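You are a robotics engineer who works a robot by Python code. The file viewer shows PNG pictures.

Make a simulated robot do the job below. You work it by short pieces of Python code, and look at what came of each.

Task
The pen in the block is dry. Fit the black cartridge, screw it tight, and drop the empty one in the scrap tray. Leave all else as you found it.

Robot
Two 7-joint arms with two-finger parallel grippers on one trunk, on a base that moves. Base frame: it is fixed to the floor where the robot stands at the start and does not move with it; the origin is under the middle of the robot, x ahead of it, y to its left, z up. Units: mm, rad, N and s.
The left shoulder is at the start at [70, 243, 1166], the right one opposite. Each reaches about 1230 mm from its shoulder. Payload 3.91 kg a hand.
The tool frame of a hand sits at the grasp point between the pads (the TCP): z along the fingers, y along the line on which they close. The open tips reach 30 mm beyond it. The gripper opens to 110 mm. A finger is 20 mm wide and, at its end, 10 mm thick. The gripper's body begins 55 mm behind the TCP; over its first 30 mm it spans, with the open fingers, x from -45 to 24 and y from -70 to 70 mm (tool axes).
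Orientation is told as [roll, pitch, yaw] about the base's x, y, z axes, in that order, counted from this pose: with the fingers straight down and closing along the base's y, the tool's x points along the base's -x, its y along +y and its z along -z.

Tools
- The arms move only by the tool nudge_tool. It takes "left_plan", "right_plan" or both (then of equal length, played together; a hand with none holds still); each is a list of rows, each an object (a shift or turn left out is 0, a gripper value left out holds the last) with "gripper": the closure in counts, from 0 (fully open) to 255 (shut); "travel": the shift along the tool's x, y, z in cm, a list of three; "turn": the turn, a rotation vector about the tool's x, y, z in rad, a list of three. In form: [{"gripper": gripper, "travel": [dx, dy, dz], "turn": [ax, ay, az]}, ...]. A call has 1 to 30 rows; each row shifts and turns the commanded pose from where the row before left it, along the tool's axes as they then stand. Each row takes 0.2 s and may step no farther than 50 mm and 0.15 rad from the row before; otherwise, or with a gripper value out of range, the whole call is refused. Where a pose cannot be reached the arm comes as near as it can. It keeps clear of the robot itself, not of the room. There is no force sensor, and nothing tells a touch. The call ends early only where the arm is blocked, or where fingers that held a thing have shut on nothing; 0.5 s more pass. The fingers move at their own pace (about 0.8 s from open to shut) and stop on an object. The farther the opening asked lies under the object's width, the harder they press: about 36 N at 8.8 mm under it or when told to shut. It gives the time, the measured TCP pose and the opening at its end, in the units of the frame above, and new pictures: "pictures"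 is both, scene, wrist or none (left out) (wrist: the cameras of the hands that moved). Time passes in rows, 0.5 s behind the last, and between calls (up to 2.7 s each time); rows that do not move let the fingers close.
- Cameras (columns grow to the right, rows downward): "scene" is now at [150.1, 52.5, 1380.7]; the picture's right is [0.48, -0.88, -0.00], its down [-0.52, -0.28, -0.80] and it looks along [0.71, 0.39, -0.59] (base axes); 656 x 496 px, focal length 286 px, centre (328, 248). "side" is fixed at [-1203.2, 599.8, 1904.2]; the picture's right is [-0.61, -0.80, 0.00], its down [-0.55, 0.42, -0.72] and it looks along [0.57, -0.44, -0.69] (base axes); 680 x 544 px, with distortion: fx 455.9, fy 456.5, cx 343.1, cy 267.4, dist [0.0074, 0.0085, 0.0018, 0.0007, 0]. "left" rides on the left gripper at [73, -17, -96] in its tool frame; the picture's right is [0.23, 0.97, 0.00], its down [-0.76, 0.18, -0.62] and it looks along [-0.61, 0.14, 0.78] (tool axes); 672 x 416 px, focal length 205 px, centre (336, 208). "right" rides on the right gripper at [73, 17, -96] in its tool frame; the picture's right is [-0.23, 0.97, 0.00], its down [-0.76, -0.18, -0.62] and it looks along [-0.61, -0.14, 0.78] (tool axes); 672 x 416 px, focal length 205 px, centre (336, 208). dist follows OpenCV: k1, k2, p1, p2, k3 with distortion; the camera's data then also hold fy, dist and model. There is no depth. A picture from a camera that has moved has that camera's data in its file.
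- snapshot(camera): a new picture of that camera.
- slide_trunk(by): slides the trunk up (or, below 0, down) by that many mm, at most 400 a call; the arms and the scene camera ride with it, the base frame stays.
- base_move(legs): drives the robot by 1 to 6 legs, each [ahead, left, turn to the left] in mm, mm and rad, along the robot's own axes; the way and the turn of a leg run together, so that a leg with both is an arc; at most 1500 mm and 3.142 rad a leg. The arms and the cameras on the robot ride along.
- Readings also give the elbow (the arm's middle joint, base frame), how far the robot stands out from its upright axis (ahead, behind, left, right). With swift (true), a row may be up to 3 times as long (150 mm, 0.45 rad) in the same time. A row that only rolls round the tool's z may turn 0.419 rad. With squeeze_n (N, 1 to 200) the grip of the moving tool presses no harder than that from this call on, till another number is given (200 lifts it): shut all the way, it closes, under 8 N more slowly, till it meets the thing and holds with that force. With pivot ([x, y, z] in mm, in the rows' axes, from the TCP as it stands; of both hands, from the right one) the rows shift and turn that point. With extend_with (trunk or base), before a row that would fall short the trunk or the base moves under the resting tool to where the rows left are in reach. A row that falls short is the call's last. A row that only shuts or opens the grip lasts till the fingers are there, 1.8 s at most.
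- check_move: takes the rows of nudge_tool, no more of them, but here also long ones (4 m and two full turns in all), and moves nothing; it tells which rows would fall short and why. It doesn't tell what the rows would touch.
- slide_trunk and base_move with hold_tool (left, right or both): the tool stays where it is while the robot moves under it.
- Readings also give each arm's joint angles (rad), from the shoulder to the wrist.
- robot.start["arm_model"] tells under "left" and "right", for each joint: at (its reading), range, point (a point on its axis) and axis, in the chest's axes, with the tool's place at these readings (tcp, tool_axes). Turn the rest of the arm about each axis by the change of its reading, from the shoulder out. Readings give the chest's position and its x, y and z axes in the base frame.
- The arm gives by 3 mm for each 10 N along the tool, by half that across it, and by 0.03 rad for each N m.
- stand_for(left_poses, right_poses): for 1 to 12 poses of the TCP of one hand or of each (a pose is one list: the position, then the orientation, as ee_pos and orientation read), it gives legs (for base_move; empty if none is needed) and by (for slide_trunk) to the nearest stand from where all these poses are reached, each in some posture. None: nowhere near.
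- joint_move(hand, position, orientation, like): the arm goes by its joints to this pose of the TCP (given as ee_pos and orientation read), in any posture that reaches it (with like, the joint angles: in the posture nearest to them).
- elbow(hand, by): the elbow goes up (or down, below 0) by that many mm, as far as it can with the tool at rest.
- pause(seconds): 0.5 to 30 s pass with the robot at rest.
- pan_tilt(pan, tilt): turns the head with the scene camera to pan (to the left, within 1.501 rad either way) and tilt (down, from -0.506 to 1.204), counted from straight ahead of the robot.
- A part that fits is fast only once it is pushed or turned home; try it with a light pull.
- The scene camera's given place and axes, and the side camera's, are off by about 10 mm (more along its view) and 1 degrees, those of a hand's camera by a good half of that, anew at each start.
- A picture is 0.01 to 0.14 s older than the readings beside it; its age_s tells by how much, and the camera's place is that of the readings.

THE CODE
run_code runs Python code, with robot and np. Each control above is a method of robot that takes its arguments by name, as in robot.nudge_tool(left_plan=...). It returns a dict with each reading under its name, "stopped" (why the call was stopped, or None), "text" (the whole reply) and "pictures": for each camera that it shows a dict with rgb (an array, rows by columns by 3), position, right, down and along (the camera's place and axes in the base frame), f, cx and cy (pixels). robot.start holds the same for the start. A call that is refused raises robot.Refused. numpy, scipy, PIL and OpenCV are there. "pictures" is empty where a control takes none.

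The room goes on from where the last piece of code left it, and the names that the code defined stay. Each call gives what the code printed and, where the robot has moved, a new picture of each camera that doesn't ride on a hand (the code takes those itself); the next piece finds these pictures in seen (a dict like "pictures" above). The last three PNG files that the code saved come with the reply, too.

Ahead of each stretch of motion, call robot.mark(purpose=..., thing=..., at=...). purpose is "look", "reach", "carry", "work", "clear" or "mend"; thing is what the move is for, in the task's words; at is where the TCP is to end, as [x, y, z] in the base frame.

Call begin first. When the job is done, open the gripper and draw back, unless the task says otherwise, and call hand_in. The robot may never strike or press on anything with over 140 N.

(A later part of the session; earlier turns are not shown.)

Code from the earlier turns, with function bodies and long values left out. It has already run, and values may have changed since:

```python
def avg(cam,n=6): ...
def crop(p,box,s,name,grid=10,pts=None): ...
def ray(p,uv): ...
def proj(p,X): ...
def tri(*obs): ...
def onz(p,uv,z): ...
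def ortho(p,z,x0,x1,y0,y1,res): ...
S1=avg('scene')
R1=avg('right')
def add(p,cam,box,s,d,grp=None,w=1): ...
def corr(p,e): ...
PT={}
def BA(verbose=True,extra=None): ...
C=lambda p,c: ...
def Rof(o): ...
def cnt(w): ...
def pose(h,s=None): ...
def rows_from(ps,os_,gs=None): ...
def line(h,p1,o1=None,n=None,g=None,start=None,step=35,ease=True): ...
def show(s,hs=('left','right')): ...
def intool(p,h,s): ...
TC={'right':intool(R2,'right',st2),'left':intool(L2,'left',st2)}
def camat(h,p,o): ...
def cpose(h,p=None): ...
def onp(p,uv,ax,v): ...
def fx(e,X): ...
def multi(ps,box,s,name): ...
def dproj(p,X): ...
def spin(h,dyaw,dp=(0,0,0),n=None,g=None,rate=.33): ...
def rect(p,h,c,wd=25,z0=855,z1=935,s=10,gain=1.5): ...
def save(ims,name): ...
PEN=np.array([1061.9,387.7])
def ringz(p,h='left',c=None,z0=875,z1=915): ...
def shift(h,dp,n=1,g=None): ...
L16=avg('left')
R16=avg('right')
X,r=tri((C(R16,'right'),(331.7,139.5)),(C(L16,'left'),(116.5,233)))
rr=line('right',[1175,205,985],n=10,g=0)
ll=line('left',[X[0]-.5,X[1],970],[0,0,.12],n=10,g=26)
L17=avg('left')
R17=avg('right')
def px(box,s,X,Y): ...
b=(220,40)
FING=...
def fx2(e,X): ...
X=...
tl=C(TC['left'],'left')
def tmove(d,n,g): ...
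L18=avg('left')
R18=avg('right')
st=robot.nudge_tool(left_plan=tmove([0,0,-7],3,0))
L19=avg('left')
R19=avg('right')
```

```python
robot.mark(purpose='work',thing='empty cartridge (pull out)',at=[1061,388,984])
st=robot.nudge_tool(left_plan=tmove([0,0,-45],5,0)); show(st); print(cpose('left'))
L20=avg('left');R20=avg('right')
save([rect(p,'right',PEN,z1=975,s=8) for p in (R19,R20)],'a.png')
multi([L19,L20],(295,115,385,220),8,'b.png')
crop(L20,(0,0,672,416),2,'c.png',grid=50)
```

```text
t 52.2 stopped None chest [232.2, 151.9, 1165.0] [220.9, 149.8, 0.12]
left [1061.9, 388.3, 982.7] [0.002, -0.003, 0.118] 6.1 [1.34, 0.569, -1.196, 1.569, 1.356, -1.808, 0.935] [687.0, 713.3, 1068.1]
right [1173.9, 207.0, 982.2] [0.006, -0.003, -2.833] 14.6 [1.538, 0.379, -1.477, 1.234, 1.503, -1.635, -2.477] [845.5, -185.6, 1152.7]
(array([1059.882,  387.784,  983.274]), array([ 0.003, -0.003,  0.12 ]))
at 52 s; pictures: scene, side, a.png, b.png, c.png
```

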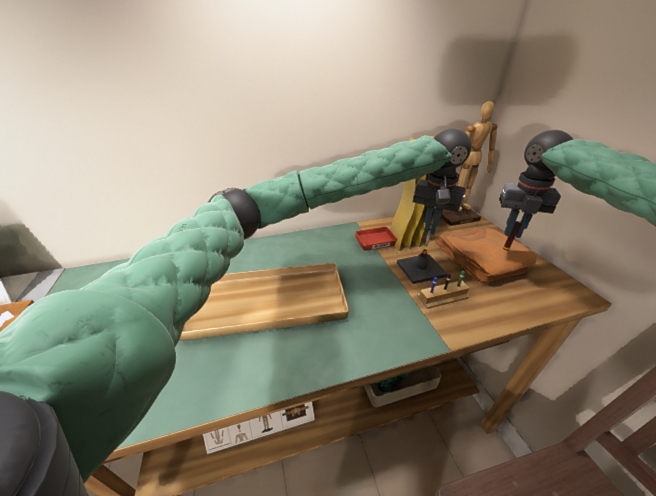

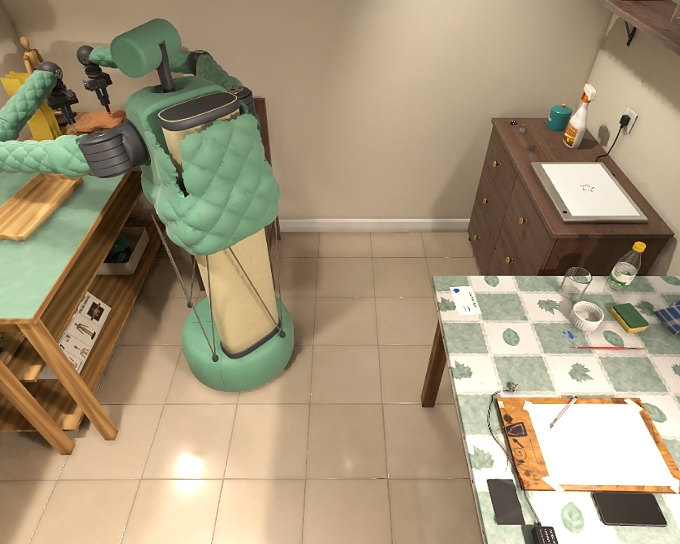

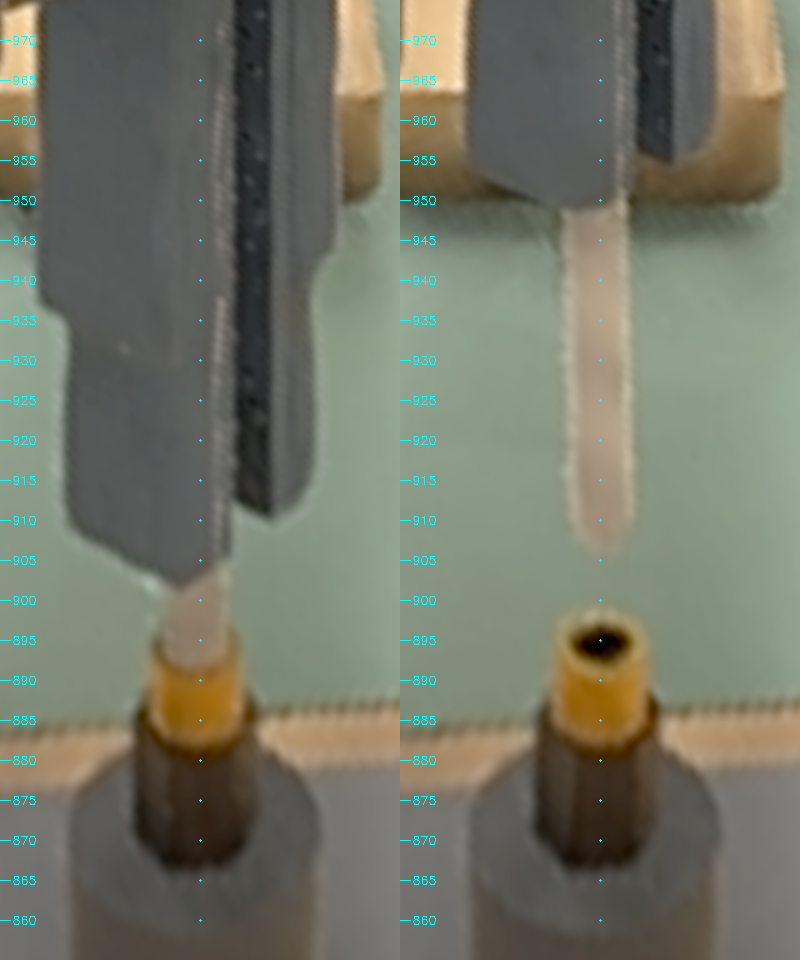

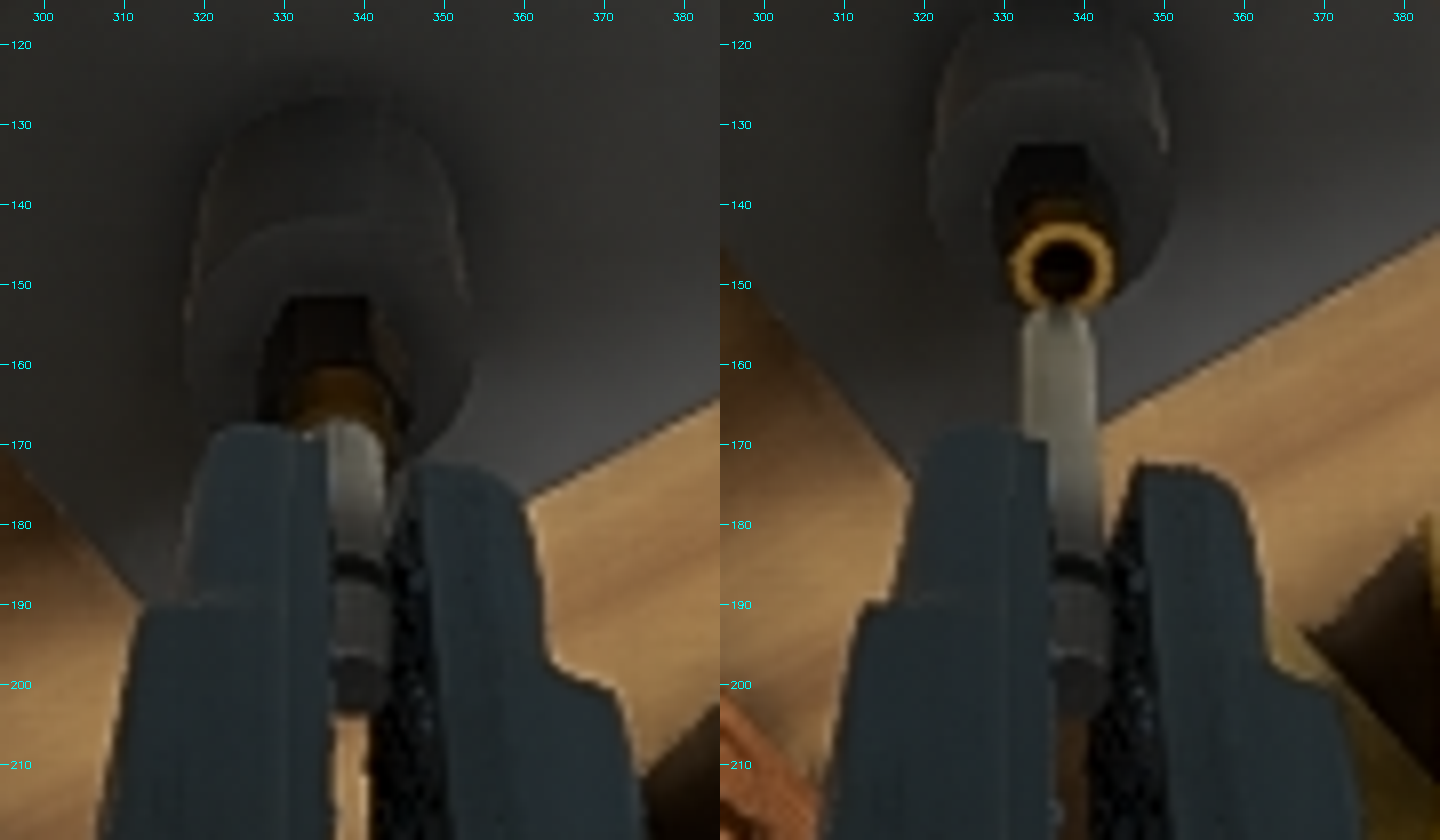

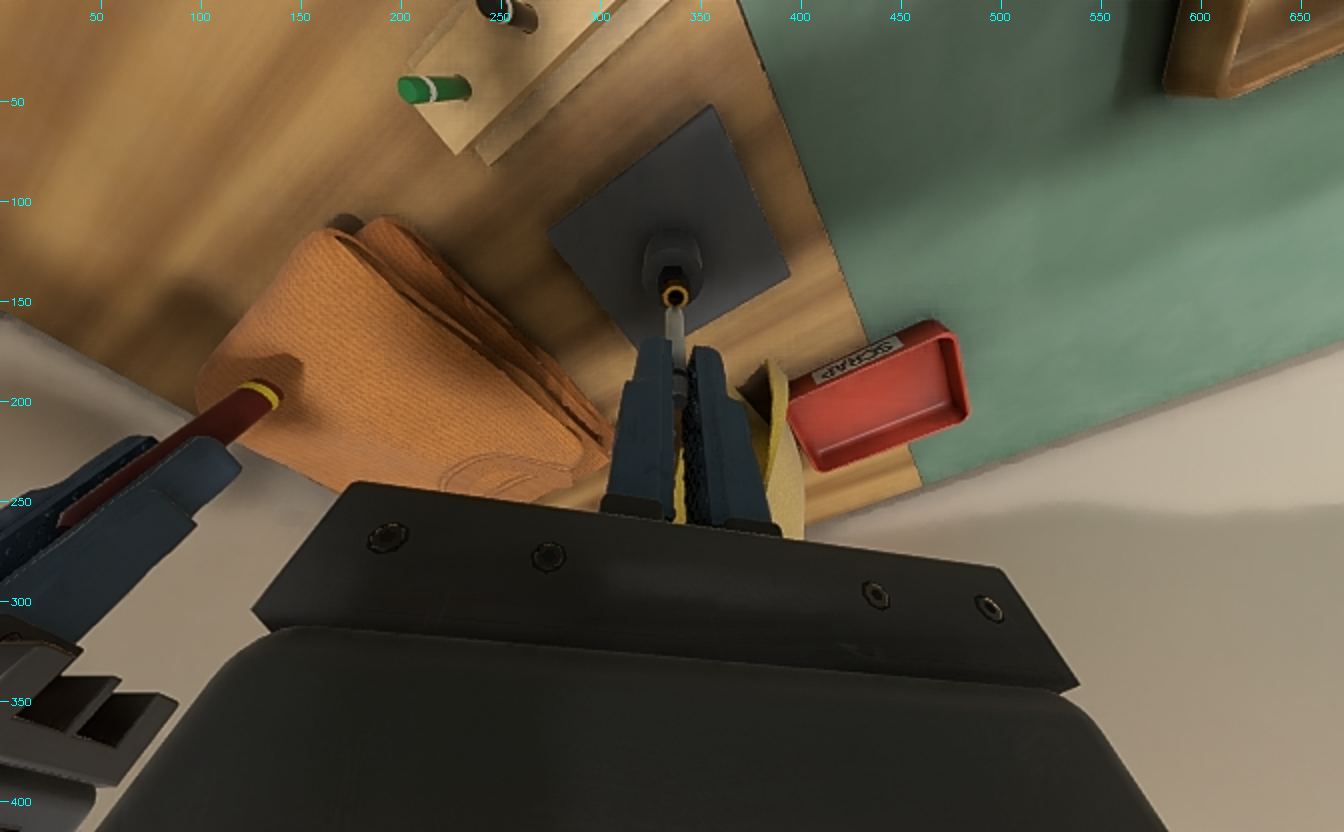

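```python
l20=C(L20,'left');r1=C(R1,'right');s1=C(S1,'scene')
cs=[]
for a,b_,c in [((958,332),(1166,190),(363.5,242.5)),((973,416),(1213,260),(355.5,231)),((817,474),(1043,378),(386.5,226.5))]:
    X,r=tri((l20,px((0,0),2,*a)),(r1,px((0,0),2,*b_)),(s1,c)); cs.append(X); print(X,r)
cen=(cs[0]+cs[2])/2; print(cen,np.linalg.norm(cs[0]-cs[1]),np.linalg.norm(cs[2]-cs[1]))
o1=[0,-.85,-.25]; R=Rof(o1); hd=np.array([np.cos(-.25),np.sin(-.25),0])
tip=np.r_[cen[:2],838]+hd*26; tcp=tip-R[:,2]*78; print(tip,tcp)
for n,v in dict(cam=[73,-17,-96],camback=[100,-17,-115],tipc=[10,0,30],bodyc=[-45,-70,-55],bodyl=[24,-70,-55],wrist=[0,0,-190]).items(): print(n,tcp+R@v)
from scipy.interpolate import CubicSpline
def curve(h,wps,n,gs,start=None):
    p0,o0=start if start is not None else pose(h)
    P_=np.array([np.r_[p0,o0]]+[np.r_[w[1],w[2]] for w in wps]); T=[0]+[w[0] for w in wps]
    t=np.linspace(0,1,n+1);t=.5*t+.5*(3*t**2-2*t**3)
    Q=CubicSpline(T,P_,bc_type='natural')(t)
    return rows_from(Q[:,:3],Q[:,3:],gs if isinstance(gs,list) else [gs]*n),Q
rows,Q=curve('left',[(.5,[1058,495,952],[0,-.42,-.08]),(1,tcp,o1)],10,0)
for q in Q: R=Rof(q[3:]); print(q[:3].round(),'tip',(q[:3]+R@[0,0,78]).round(),'b+',(q[:3]+R@[-45,70,-55]).round(),'b-',(q[:3]+R@[-45,-70,-55]).round())
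print(robot.check_move(left_plan=rows)['text'])
```

```text
[1040.784  571.137  851.658] [[1.5, 2.8], [2.3, -0.8], [0.7, 1.4]]
[1091.775  634.055  848.626] [[-0.0, 1.9], [0.8, -1.2], [0.2, 0.5]]
[1190.122  566.27   841.602] [[0.1, 1.4], [0.7, -0.4], [0.2, 0.7]]
[1115.453  568.703  846.63 ] 81.04278335320375 119.65052774146271
[1140.645  562.271  838.   ] [1083.866  576.769  889.479]
cam [963.099 590.06  897.994]
camback [932.003 598.001 890.249]
tipc [1099.31   572.826  862.166]
bodyc [1055.288  511.82   959.585]
bodyl [1011.165  523.087  907.747]
wrist [ 945.561  612.084 1014.875]
[1062.  388.  983.] tip [1062.  388.  905.] b+ [1098.  463. 1038.] b- [1115.  324. 1038.]
[1060.  403.  980.] tip [1065.  403.  902.] b+ [1096.  476. 1037.] b- [1109.  337. 1037.]
[1059.  422.  976.] tip [1069.  423.  898.] b+ [1092.  494. 1036.] b- [1100.  355. 1036.]
[1057.  446.  970.] tip [1074.  446.  894.] b+ [1088.  516. 1033.] b- [1090.  376. 1033.]
[1057.  471.  962.] tip [1081.  470.  888.] b+ [1085.  540. 1028.] b- [1080.  400. 1028.]
[1058.  495.  952.] tip [1090.  492.  881.] b+ [1082.  563. 1021.] b- [1071.  424. 1021.]
[1062.  517.  939.] tip [1101.  512.  872.] b+ [1082.  585. 1009.] b- [1065.  446. 1009.]
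[1068.  537.  925.] tip [1113.  529.  862.] b+ [1083.  605.  996.] b- [1060.  467.  996.]
[1074.  554.  911.] tip [1124.  543.  852.] b+ [1086.  623.  982.] b- [1058.  485.  982.]
[1080.  567.  898.] tip [1134.  554.  844.] b+ [1088.  637.  969.] b- [1056.  501.  969.]
[1084.  577.  889.] tip [1141.  562.  838.] b+ [1090.  647.  960.] b- [1055.  512.  960.]
every row is in reach
at 52 s; pictures: scene, side
```

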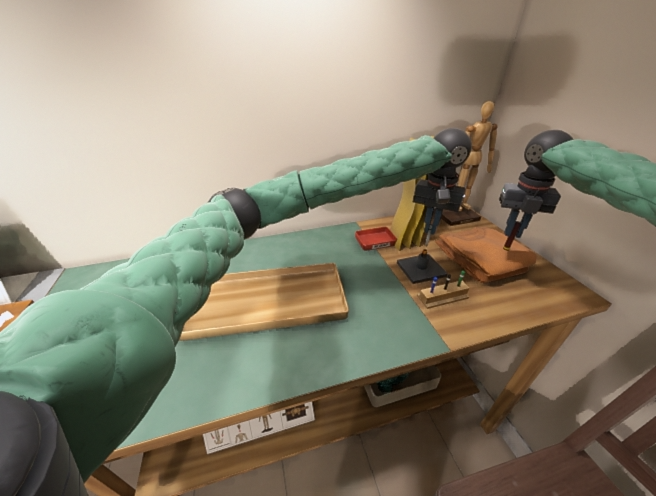

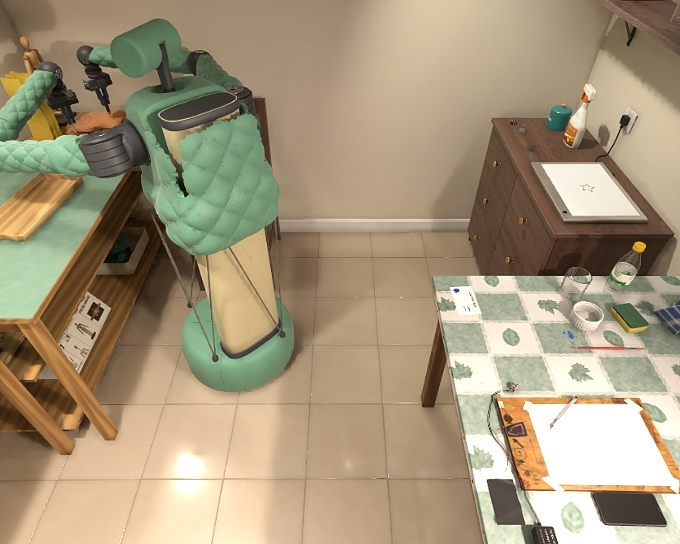

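```python
rows,Q=curve('left',[(.5,[1046,497,958],[0,-.42,-.08]),(1,tcp,o1)],10,0)
robot.mark(purpose='carry',thing='empty cartridge to the scrap tray',at=tcp.round().tolist())
st=robot.nudge_tool(left_plan=rows); show(st)
L21=avg('left');S21=avg('scene')
crop(L21,(0,0,672,416),2,'c.png',grid=50);crop(S21,(290,170,480,315),6,'a.png')
```

```text
t 54.5 stopped None chest [229.3, 154.7, 1164.4] [220.9, 149.8, 0.12]
left [1081.2, 579.3, 891.0] [0.0, -0.847, -0.244] 6.1 [1.045, 0.976, -1.129, 1.761, 0.925, -0.831, 0.483] [501.3, 860.5, 1014.5]
right [1173.7, 207.4, 982.3] [0.006, -0.003, -2.833] 14.6 [1.536, 0.38, -1.475, 1.23, 1.503, -1.634, -2.48] [845.5, -186.8, 1152.6]
at 55 s; pictures: scene, side, c.png, a.png
```

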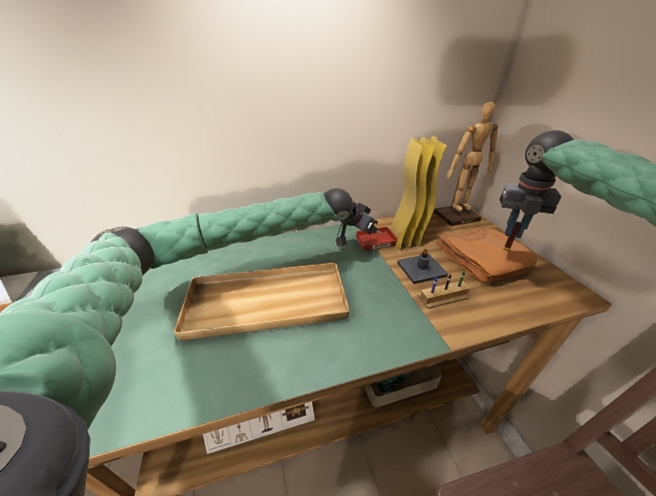

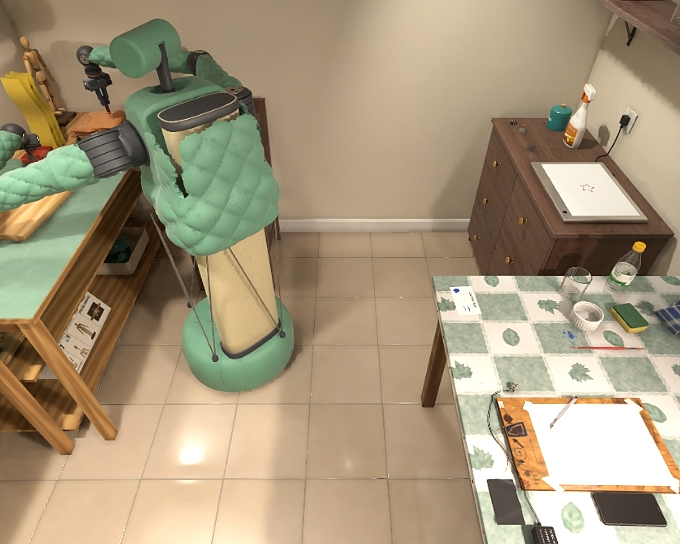

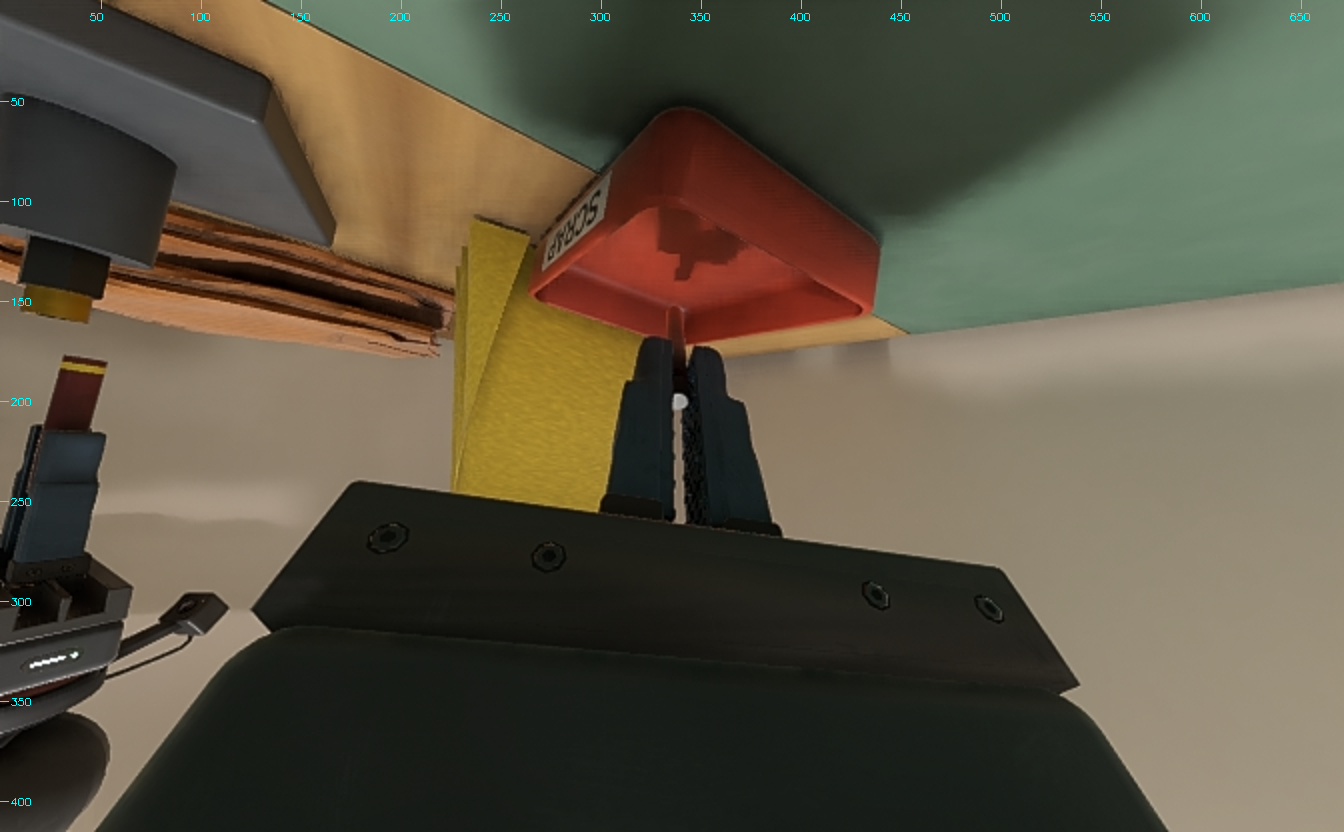

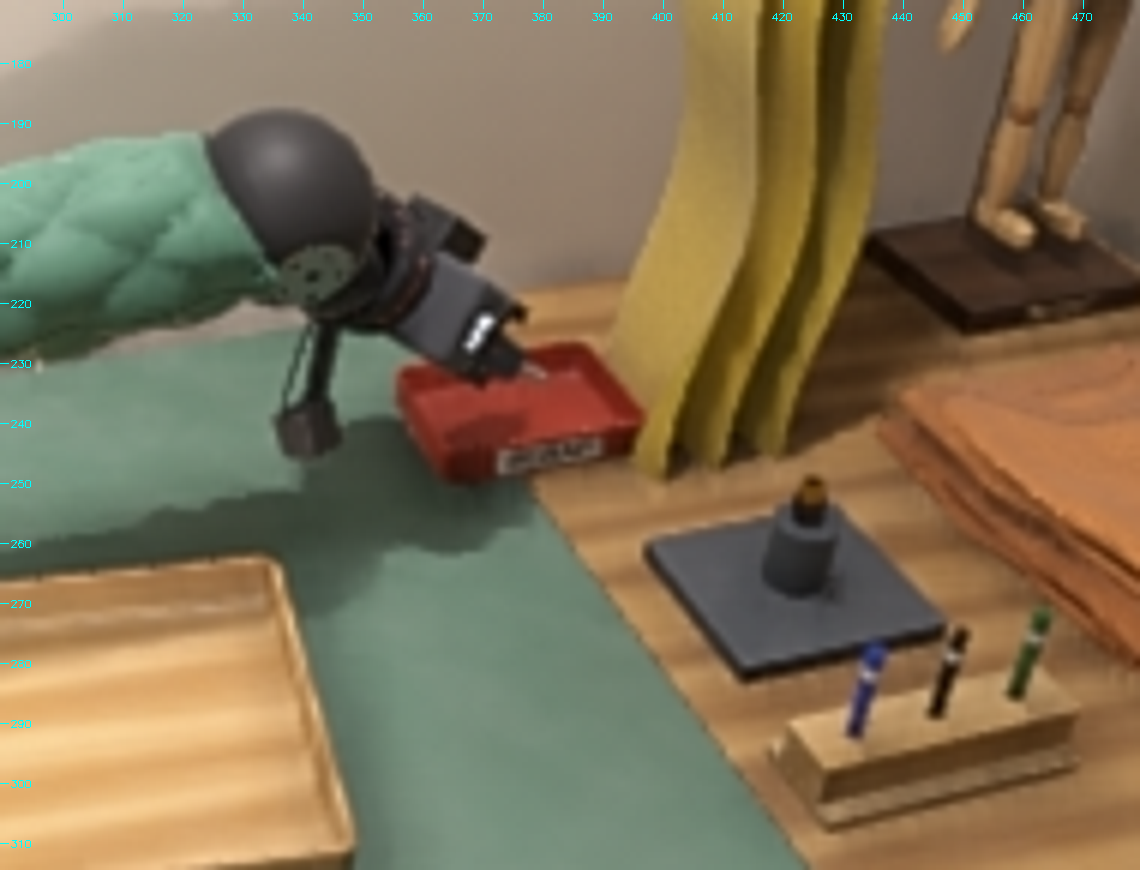

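```python
robot.mark(purpose='clear',thing='empty cartridge (drop in the scrap tray)',at=tcp.round().tolist())
st=robot.nudge_tool(left_plan=[{'gripper':int(cnt(26))}]); show(st,['left'])
L22=avg('left'); crop(L22,(230,30,470,260),4,'c.png')
rows,Q=curve('left',[(.5,[1022,455,950],[0,-.4,-.05]),(1,[989.5,298.6,945],[0,0,.12])],11,26)
robot.mark(purpose='reach',thing='black cartridge',at=[990,299,945])
st=robot.nudge_tool(left_plan=rows); show(st); print(cpose('left'))
L23=avg('left');R23=avg('right');st23=st
crop(L23,(240,60,520,290),5,'a.png',pts=[proj(C(L23,'left'),x) for x in PT.values()])
crop(R23,(200,190,320,290),8,'b.png')
```

```text
t 55.3 stopped None chest [229.4, 154.3, 1164.4] [220.9, 149.8, 0.12]
left [1081.9, 577.3, 891.1] [0.0, -0.847, -0.244] 26.3 [1.045, 0.974, -1.129, 1.763, 0.925, -0.833, 0.485] [500.1, 861.8, 1014.8]
t 58.1 stopped None chest [231.0, 152.3, 1165.9] [220.9, 149.8, 0.12]
left [988.6, 296.9, 945.2] [0.004, 0.0, 0.118] 26.3 [1.312, 0.536, -1.269, 1.747, 1.365, -1.768, 1.154] [693.1, 701.5, 1053.5]
right [1173.8, 206.6, 982.1] [0.006, -0.003, -2.835] 14.6 [1.538, 0.379, -1.477, 1.234, 1.503, -1.634, -2.477] [848.6, -184.6, 1152.5]
(array([987.686, 296.941, 945.837]), array([ 0.001, -0.   ,  0.118]))
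at 58 s; pictures: scene, side, c.png, a.png, b.png
```

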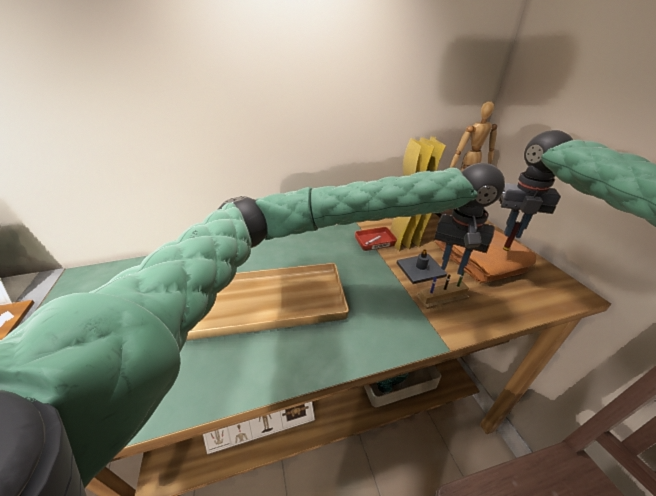

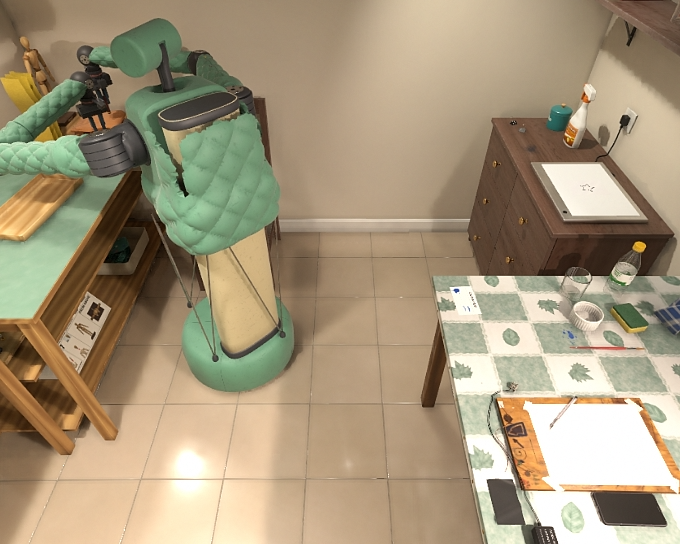

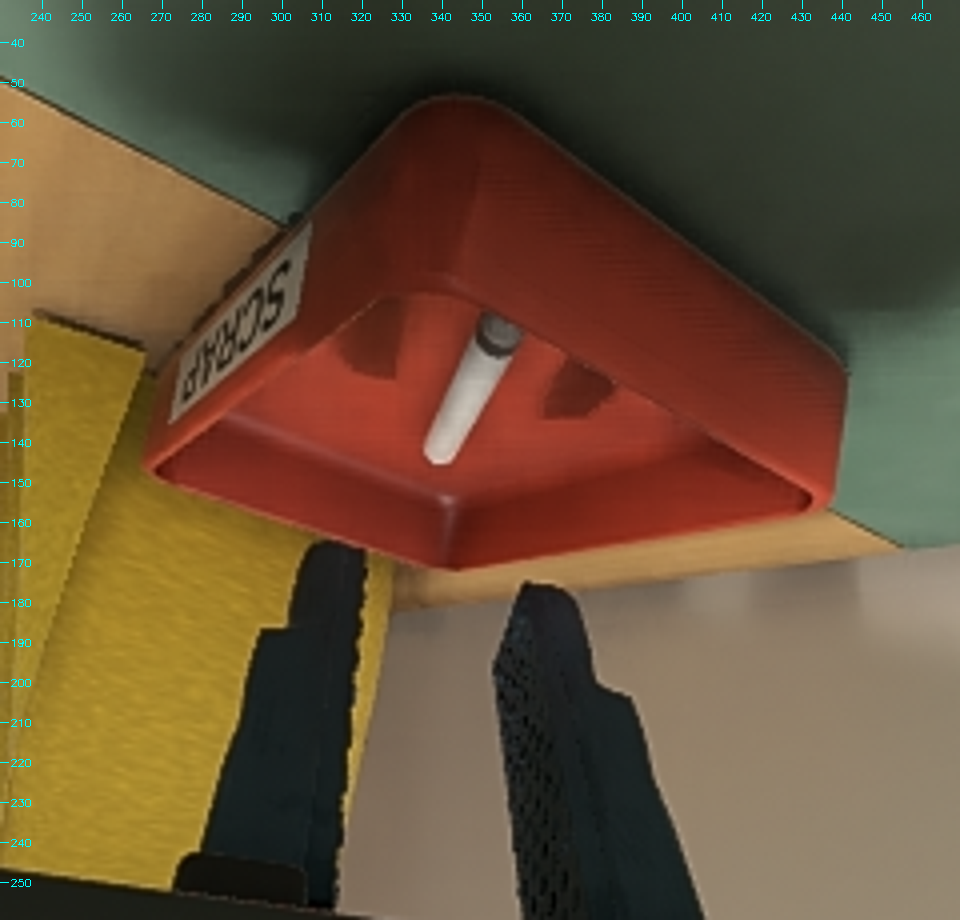

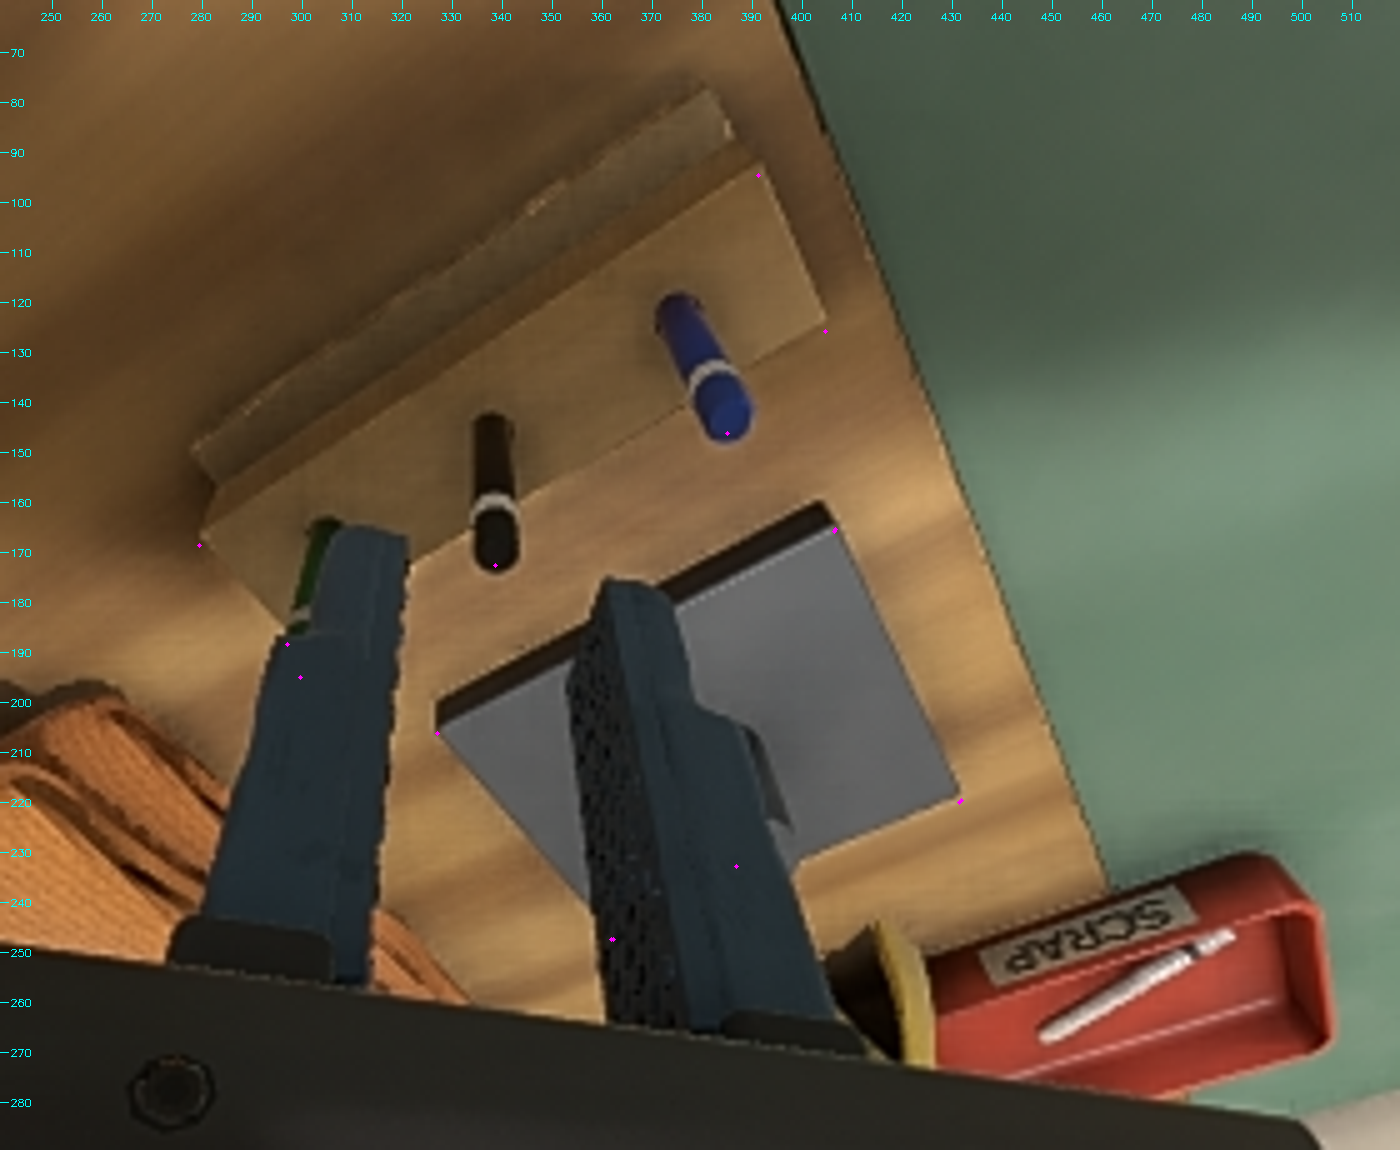

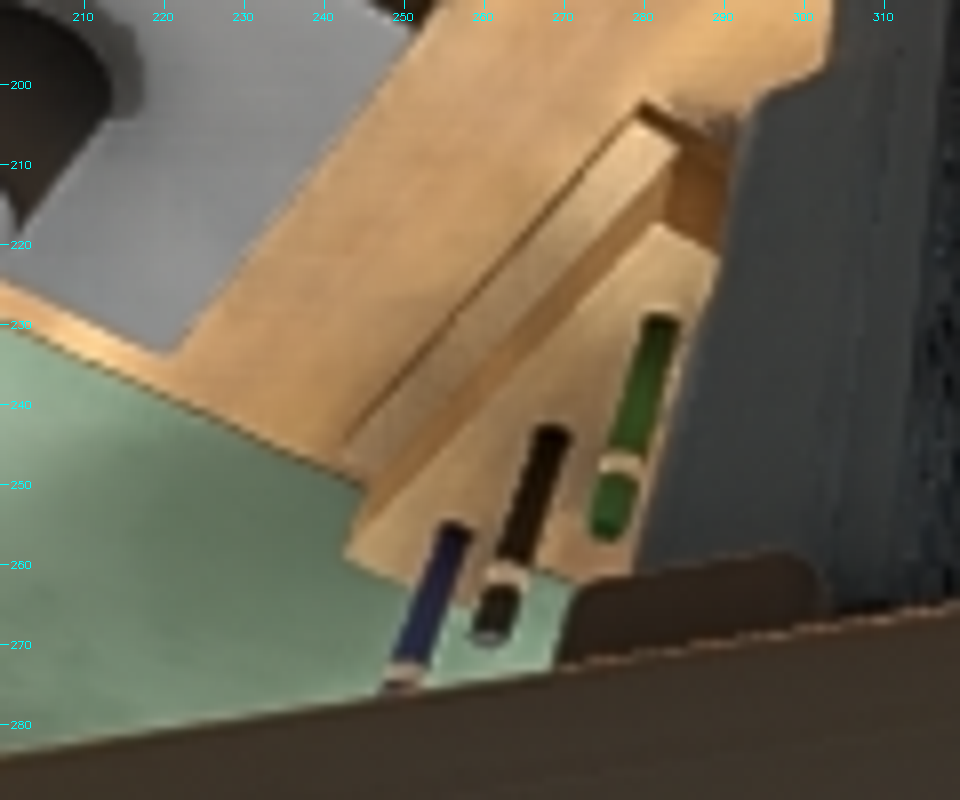

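```python
d=onp(tl,(338.7,169.7),2,47.3); print(d)
robot.mark(purpose='reach',thing='black cartridge',at=[989,298,906])
st=robot.nudge_tool(left_plan=tmove([d[0]-.5,d[1],39.3],4,26)+[{'gripper':255}],squeeze_n=20); show(st,['left']); print(cpose('left'))
L24=avg('left')
p0=(pose('left')[0]+cpose('left')[0])/2;o0=pose('left')[1]
if 4.5<st['left_grip_width']<9:
    tgt=np.array([1060.9,388.0,983])
    up=[p0+[0,0,z] for z in (0,6,17,30,46)]
    dxy=(tgt-p0)*[1,1,0]
    ps=up+[np.r_[(p0+dxy*u)[:2],z] for u,z in ((.1,969),(.32,981),(.58,986),(.82,986),(.96,984),(1,983))]
    robot.mark(purpose='carry',thing='black cartridge to the pen',at=tgt.tolist())
    st=robot.nudge_tool(left_plan=rows_from(ps,[o0]*len(ps),[0]*len(ps))); show(st); print(cpose('left'))
L25=avg('left');R25=avg('right')
save([rect(p,'right',PEN,z1=975,s=8) for p in (R20,R25)],'a.png')
multi([L24,L20,L25],(305,115,375,220),8,'b.png')
```

```text
[ 0.692  0.823 47.3  ]
t 60.6 stopped None chest [231.1, 152.1, 1165.9] [220.9, 149.8, 0.12]
left [989.4, 298.1, 905.6] [0.003, 0.003, 0.118] 6.2 [1.269, 0.538, -1.286, 1.737, 1.325, -1.731, 1.14] [690.1, 698.9, 1030.4]
(array([989.376, 298.855, 905.742]), array([0.   , 0.004, 0.12 ]))
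t 63.1 stopped None chest [231.2, 152.6, 1165.5] [220.9, 149.8, 0.12]
left [1059.9, 390.9, 981.1] [0.005, -0.004, 0.117] 6.2 [1.361, 0.579, -1.23, 1.569, 1.377, -1.785, 0.934] [685.6, 719.9, 1081.4]
right [1173.7, 207.1, 982.4] [0.006, -0.003, -2.833] 14.6 [1.538, 0.379, -1.477, 1.234, 1.503, -1.635, -2.477] [847.4, -187.0, 1151.8]
(array([1059.993,  389.028,  981.992]), array([ 0.002, -0.001,  0.12 ]))
at 63 s; pictures: scene, side, a.png, b.png
```

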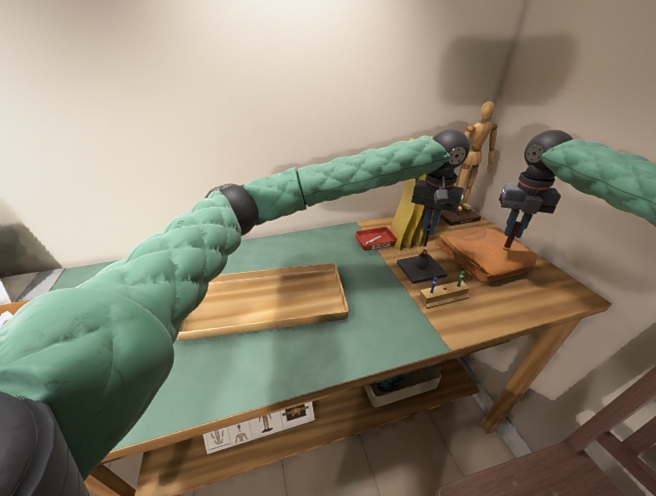

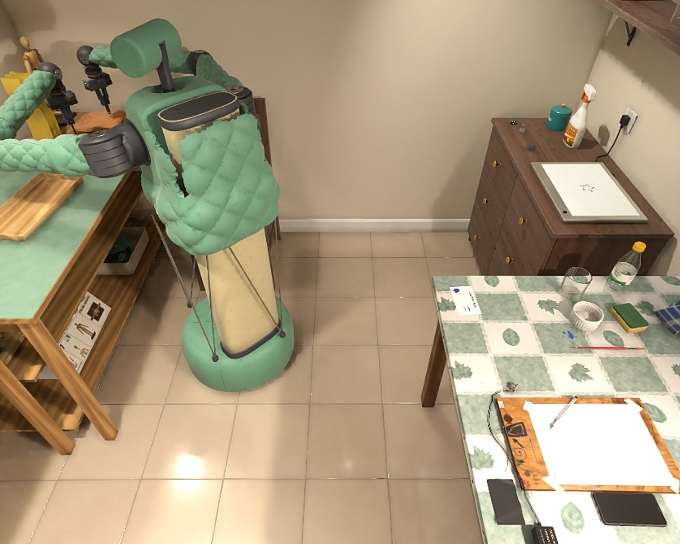

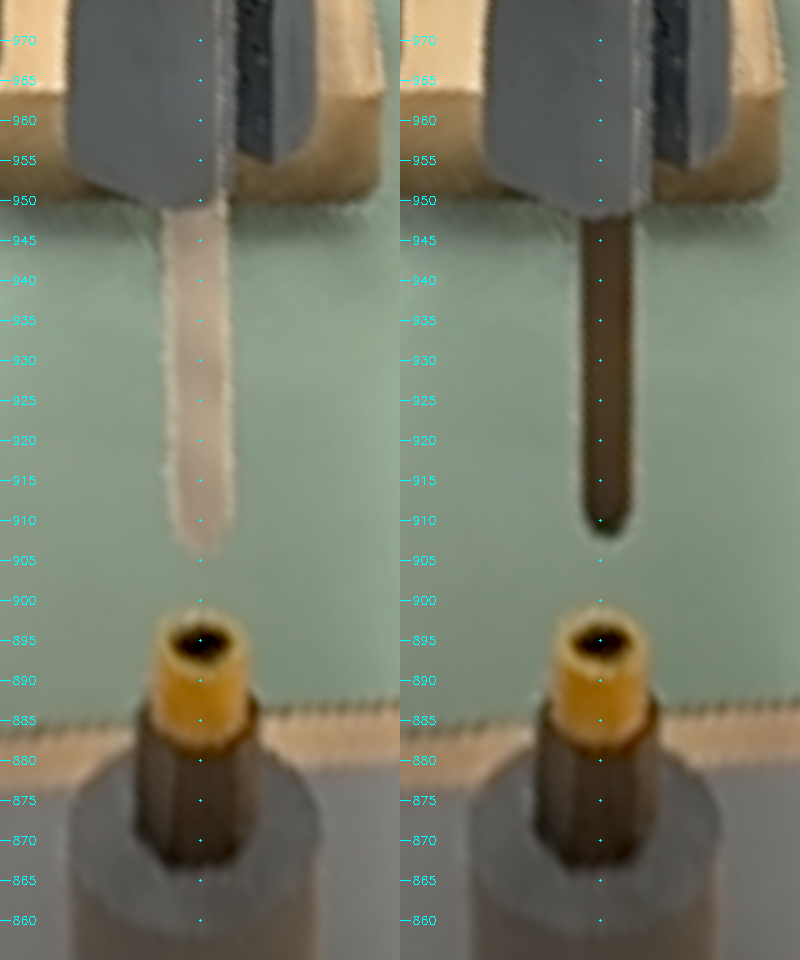

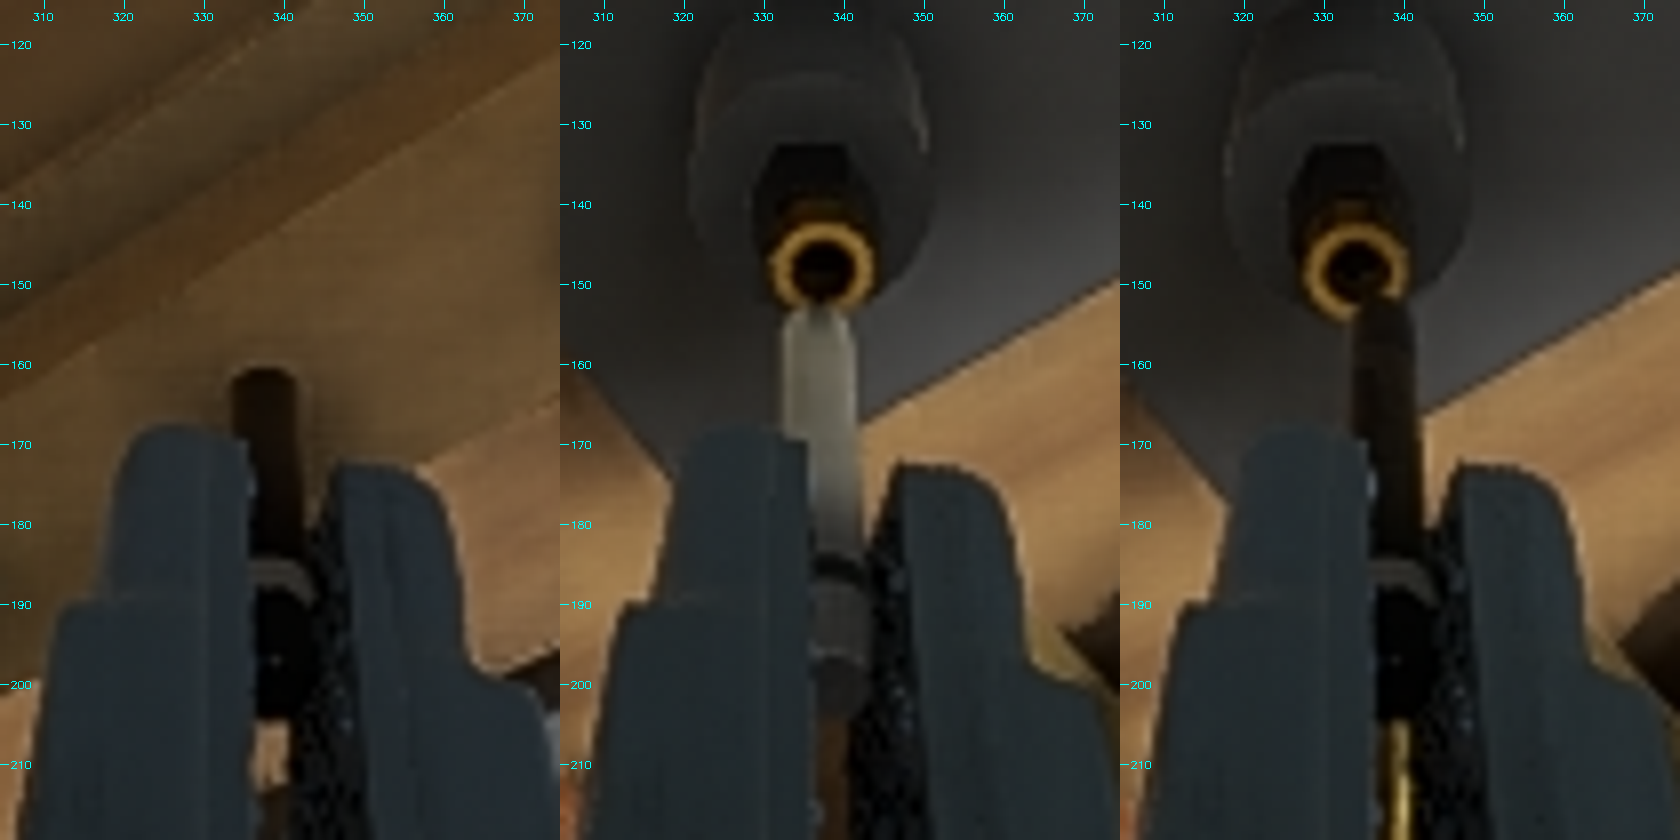

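```python
robot.mark(purpose='carry',thing='black cartridge into the pen',at=[1062,387,973])
st=robot.nudge_tool(left_plan=shift('left',[1.9,-2.6,-8],3,0)); show(st,['left']); print(cpose('left'))
L26=avg('left');R26=avg('right')
save([rect(p,'right',PEN,z0=865,z1=945,s=12) for p in (R25,R26)],'a.png')
def bright(p,g=1.6):
    q=dict(p);q['rgb']=(255*(p['rgb']/255.)**(1/g)).astype(np.uint8);return q
multi([bright(L25),bright(L26)],(312,125,362,195),13,'b.png')
```

```text
t 63.9 stopped None chest [231.4, 152.6, 1165.5] [220.9, 149.8, 0.12]
left [1061.5, 386.7, 974.1] [0.005, -0.004, 0.119] 6.2 [1.354, 0.574, -1.234, 1.566, 1.37, -1.778, 0.935] [685.4, 717.1, 1077.1]
(array([1061.617,  386.338,  973.887]), array([ 0.003, -0.002,  0.118]))
at 64 s; pictures: scene, side, a.png, b.png
```

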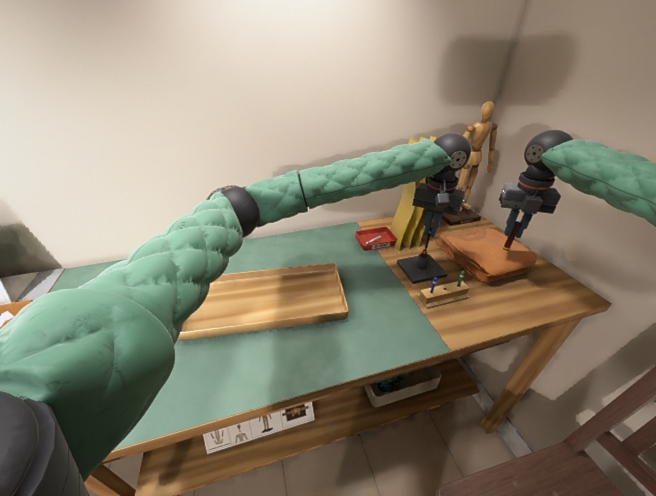

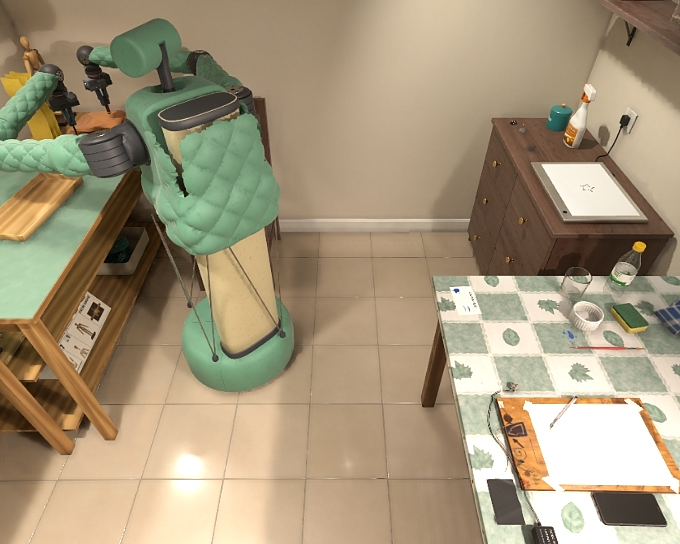

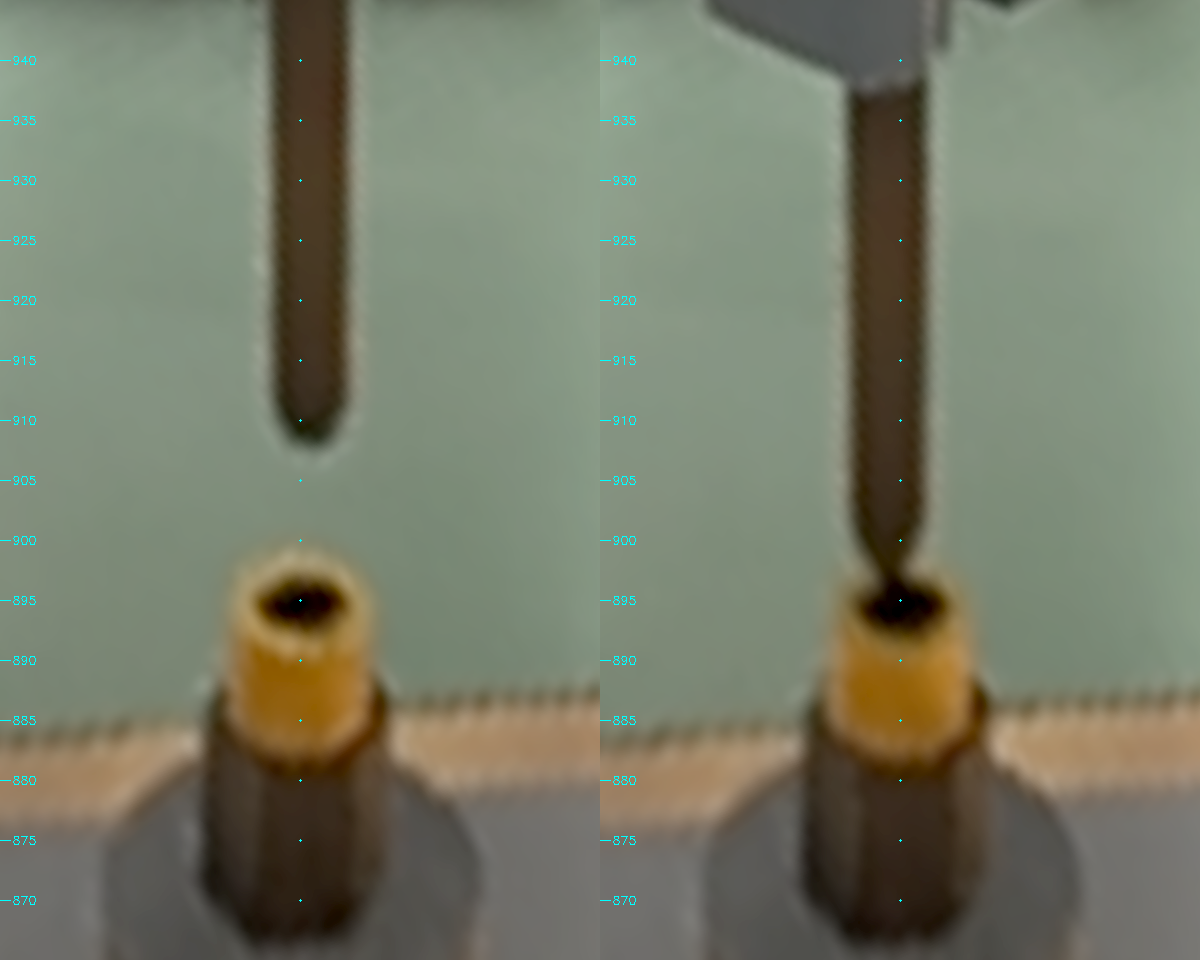

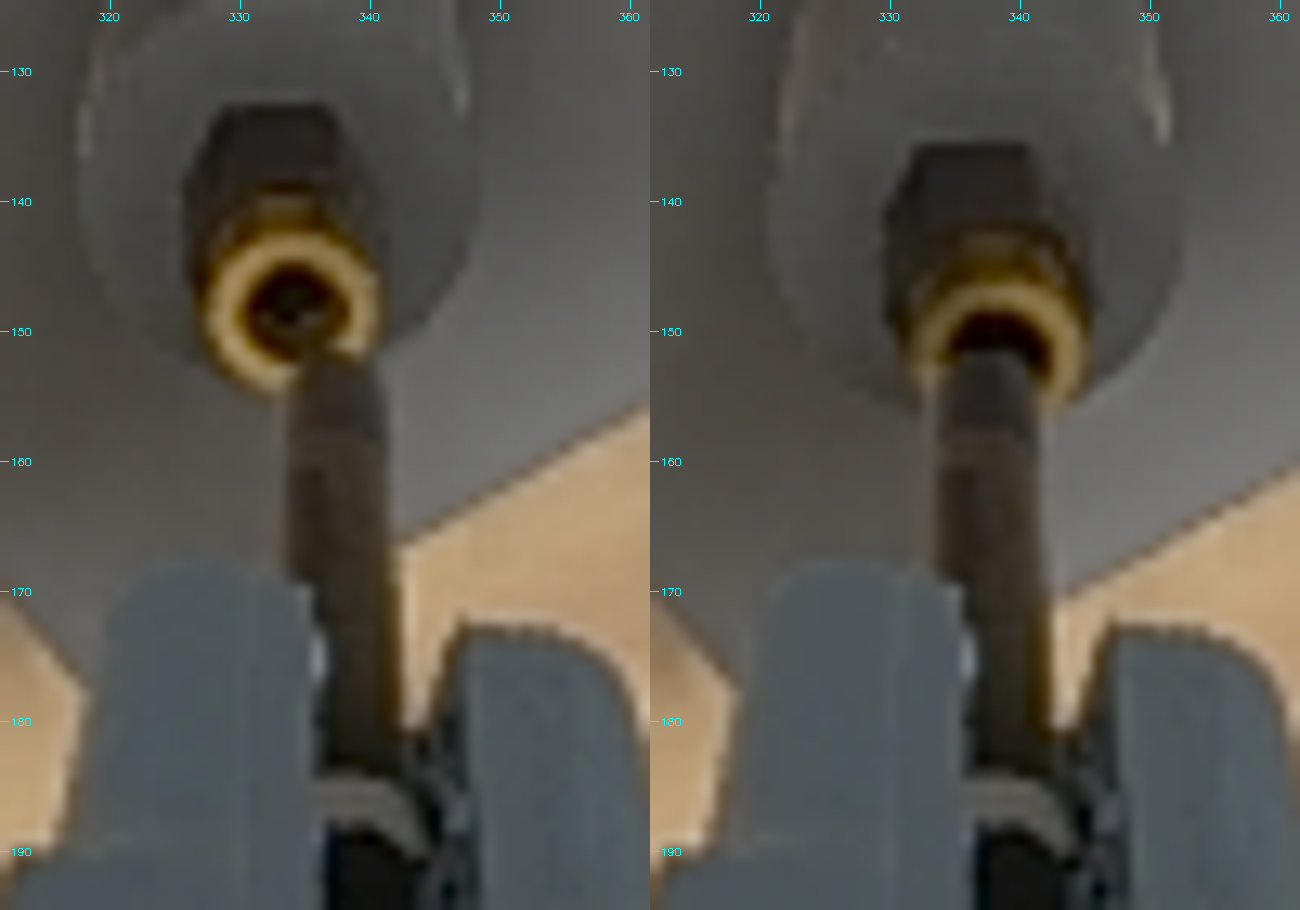

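```python
robot.mark(purpose='carry',thing='black cartridge into the pen',at=[1062,387,932])
st=robot.nudge_tool(left_plan=shift('left',[.2,.9,-1.5],1,0)+shift('left',[0,0,-12],4,0)); show(st,['left']); print(cpose('left'))
L27=avg('left');R27=avg('right')
save([rect(p,'right',PEN,z0=865,z1=945,s=12) for p in (R26,R27)],'a.png')
multi([bright(L26),bright(L27)],(312,125,362,210),12,'b.png')
```

```text
t 65.3 stopped None chest [231.3, 152.6, 1165.4] [220.9, 149.8, 0.12]
left [1063.3, 388.6, 961.5] [0.005, -0.004, 0.119] 6.2 [1.347, 0.578, -1.25, 1.564, 1.367, -1.759, 0.932] [686.3, 719.2, 1073.9]
(array([1061.538,  387.765,  961.209]), array([ 0.002, -0.001,  0.119]))
at 65 s; pictures: scene, side, a.png, b.png
```

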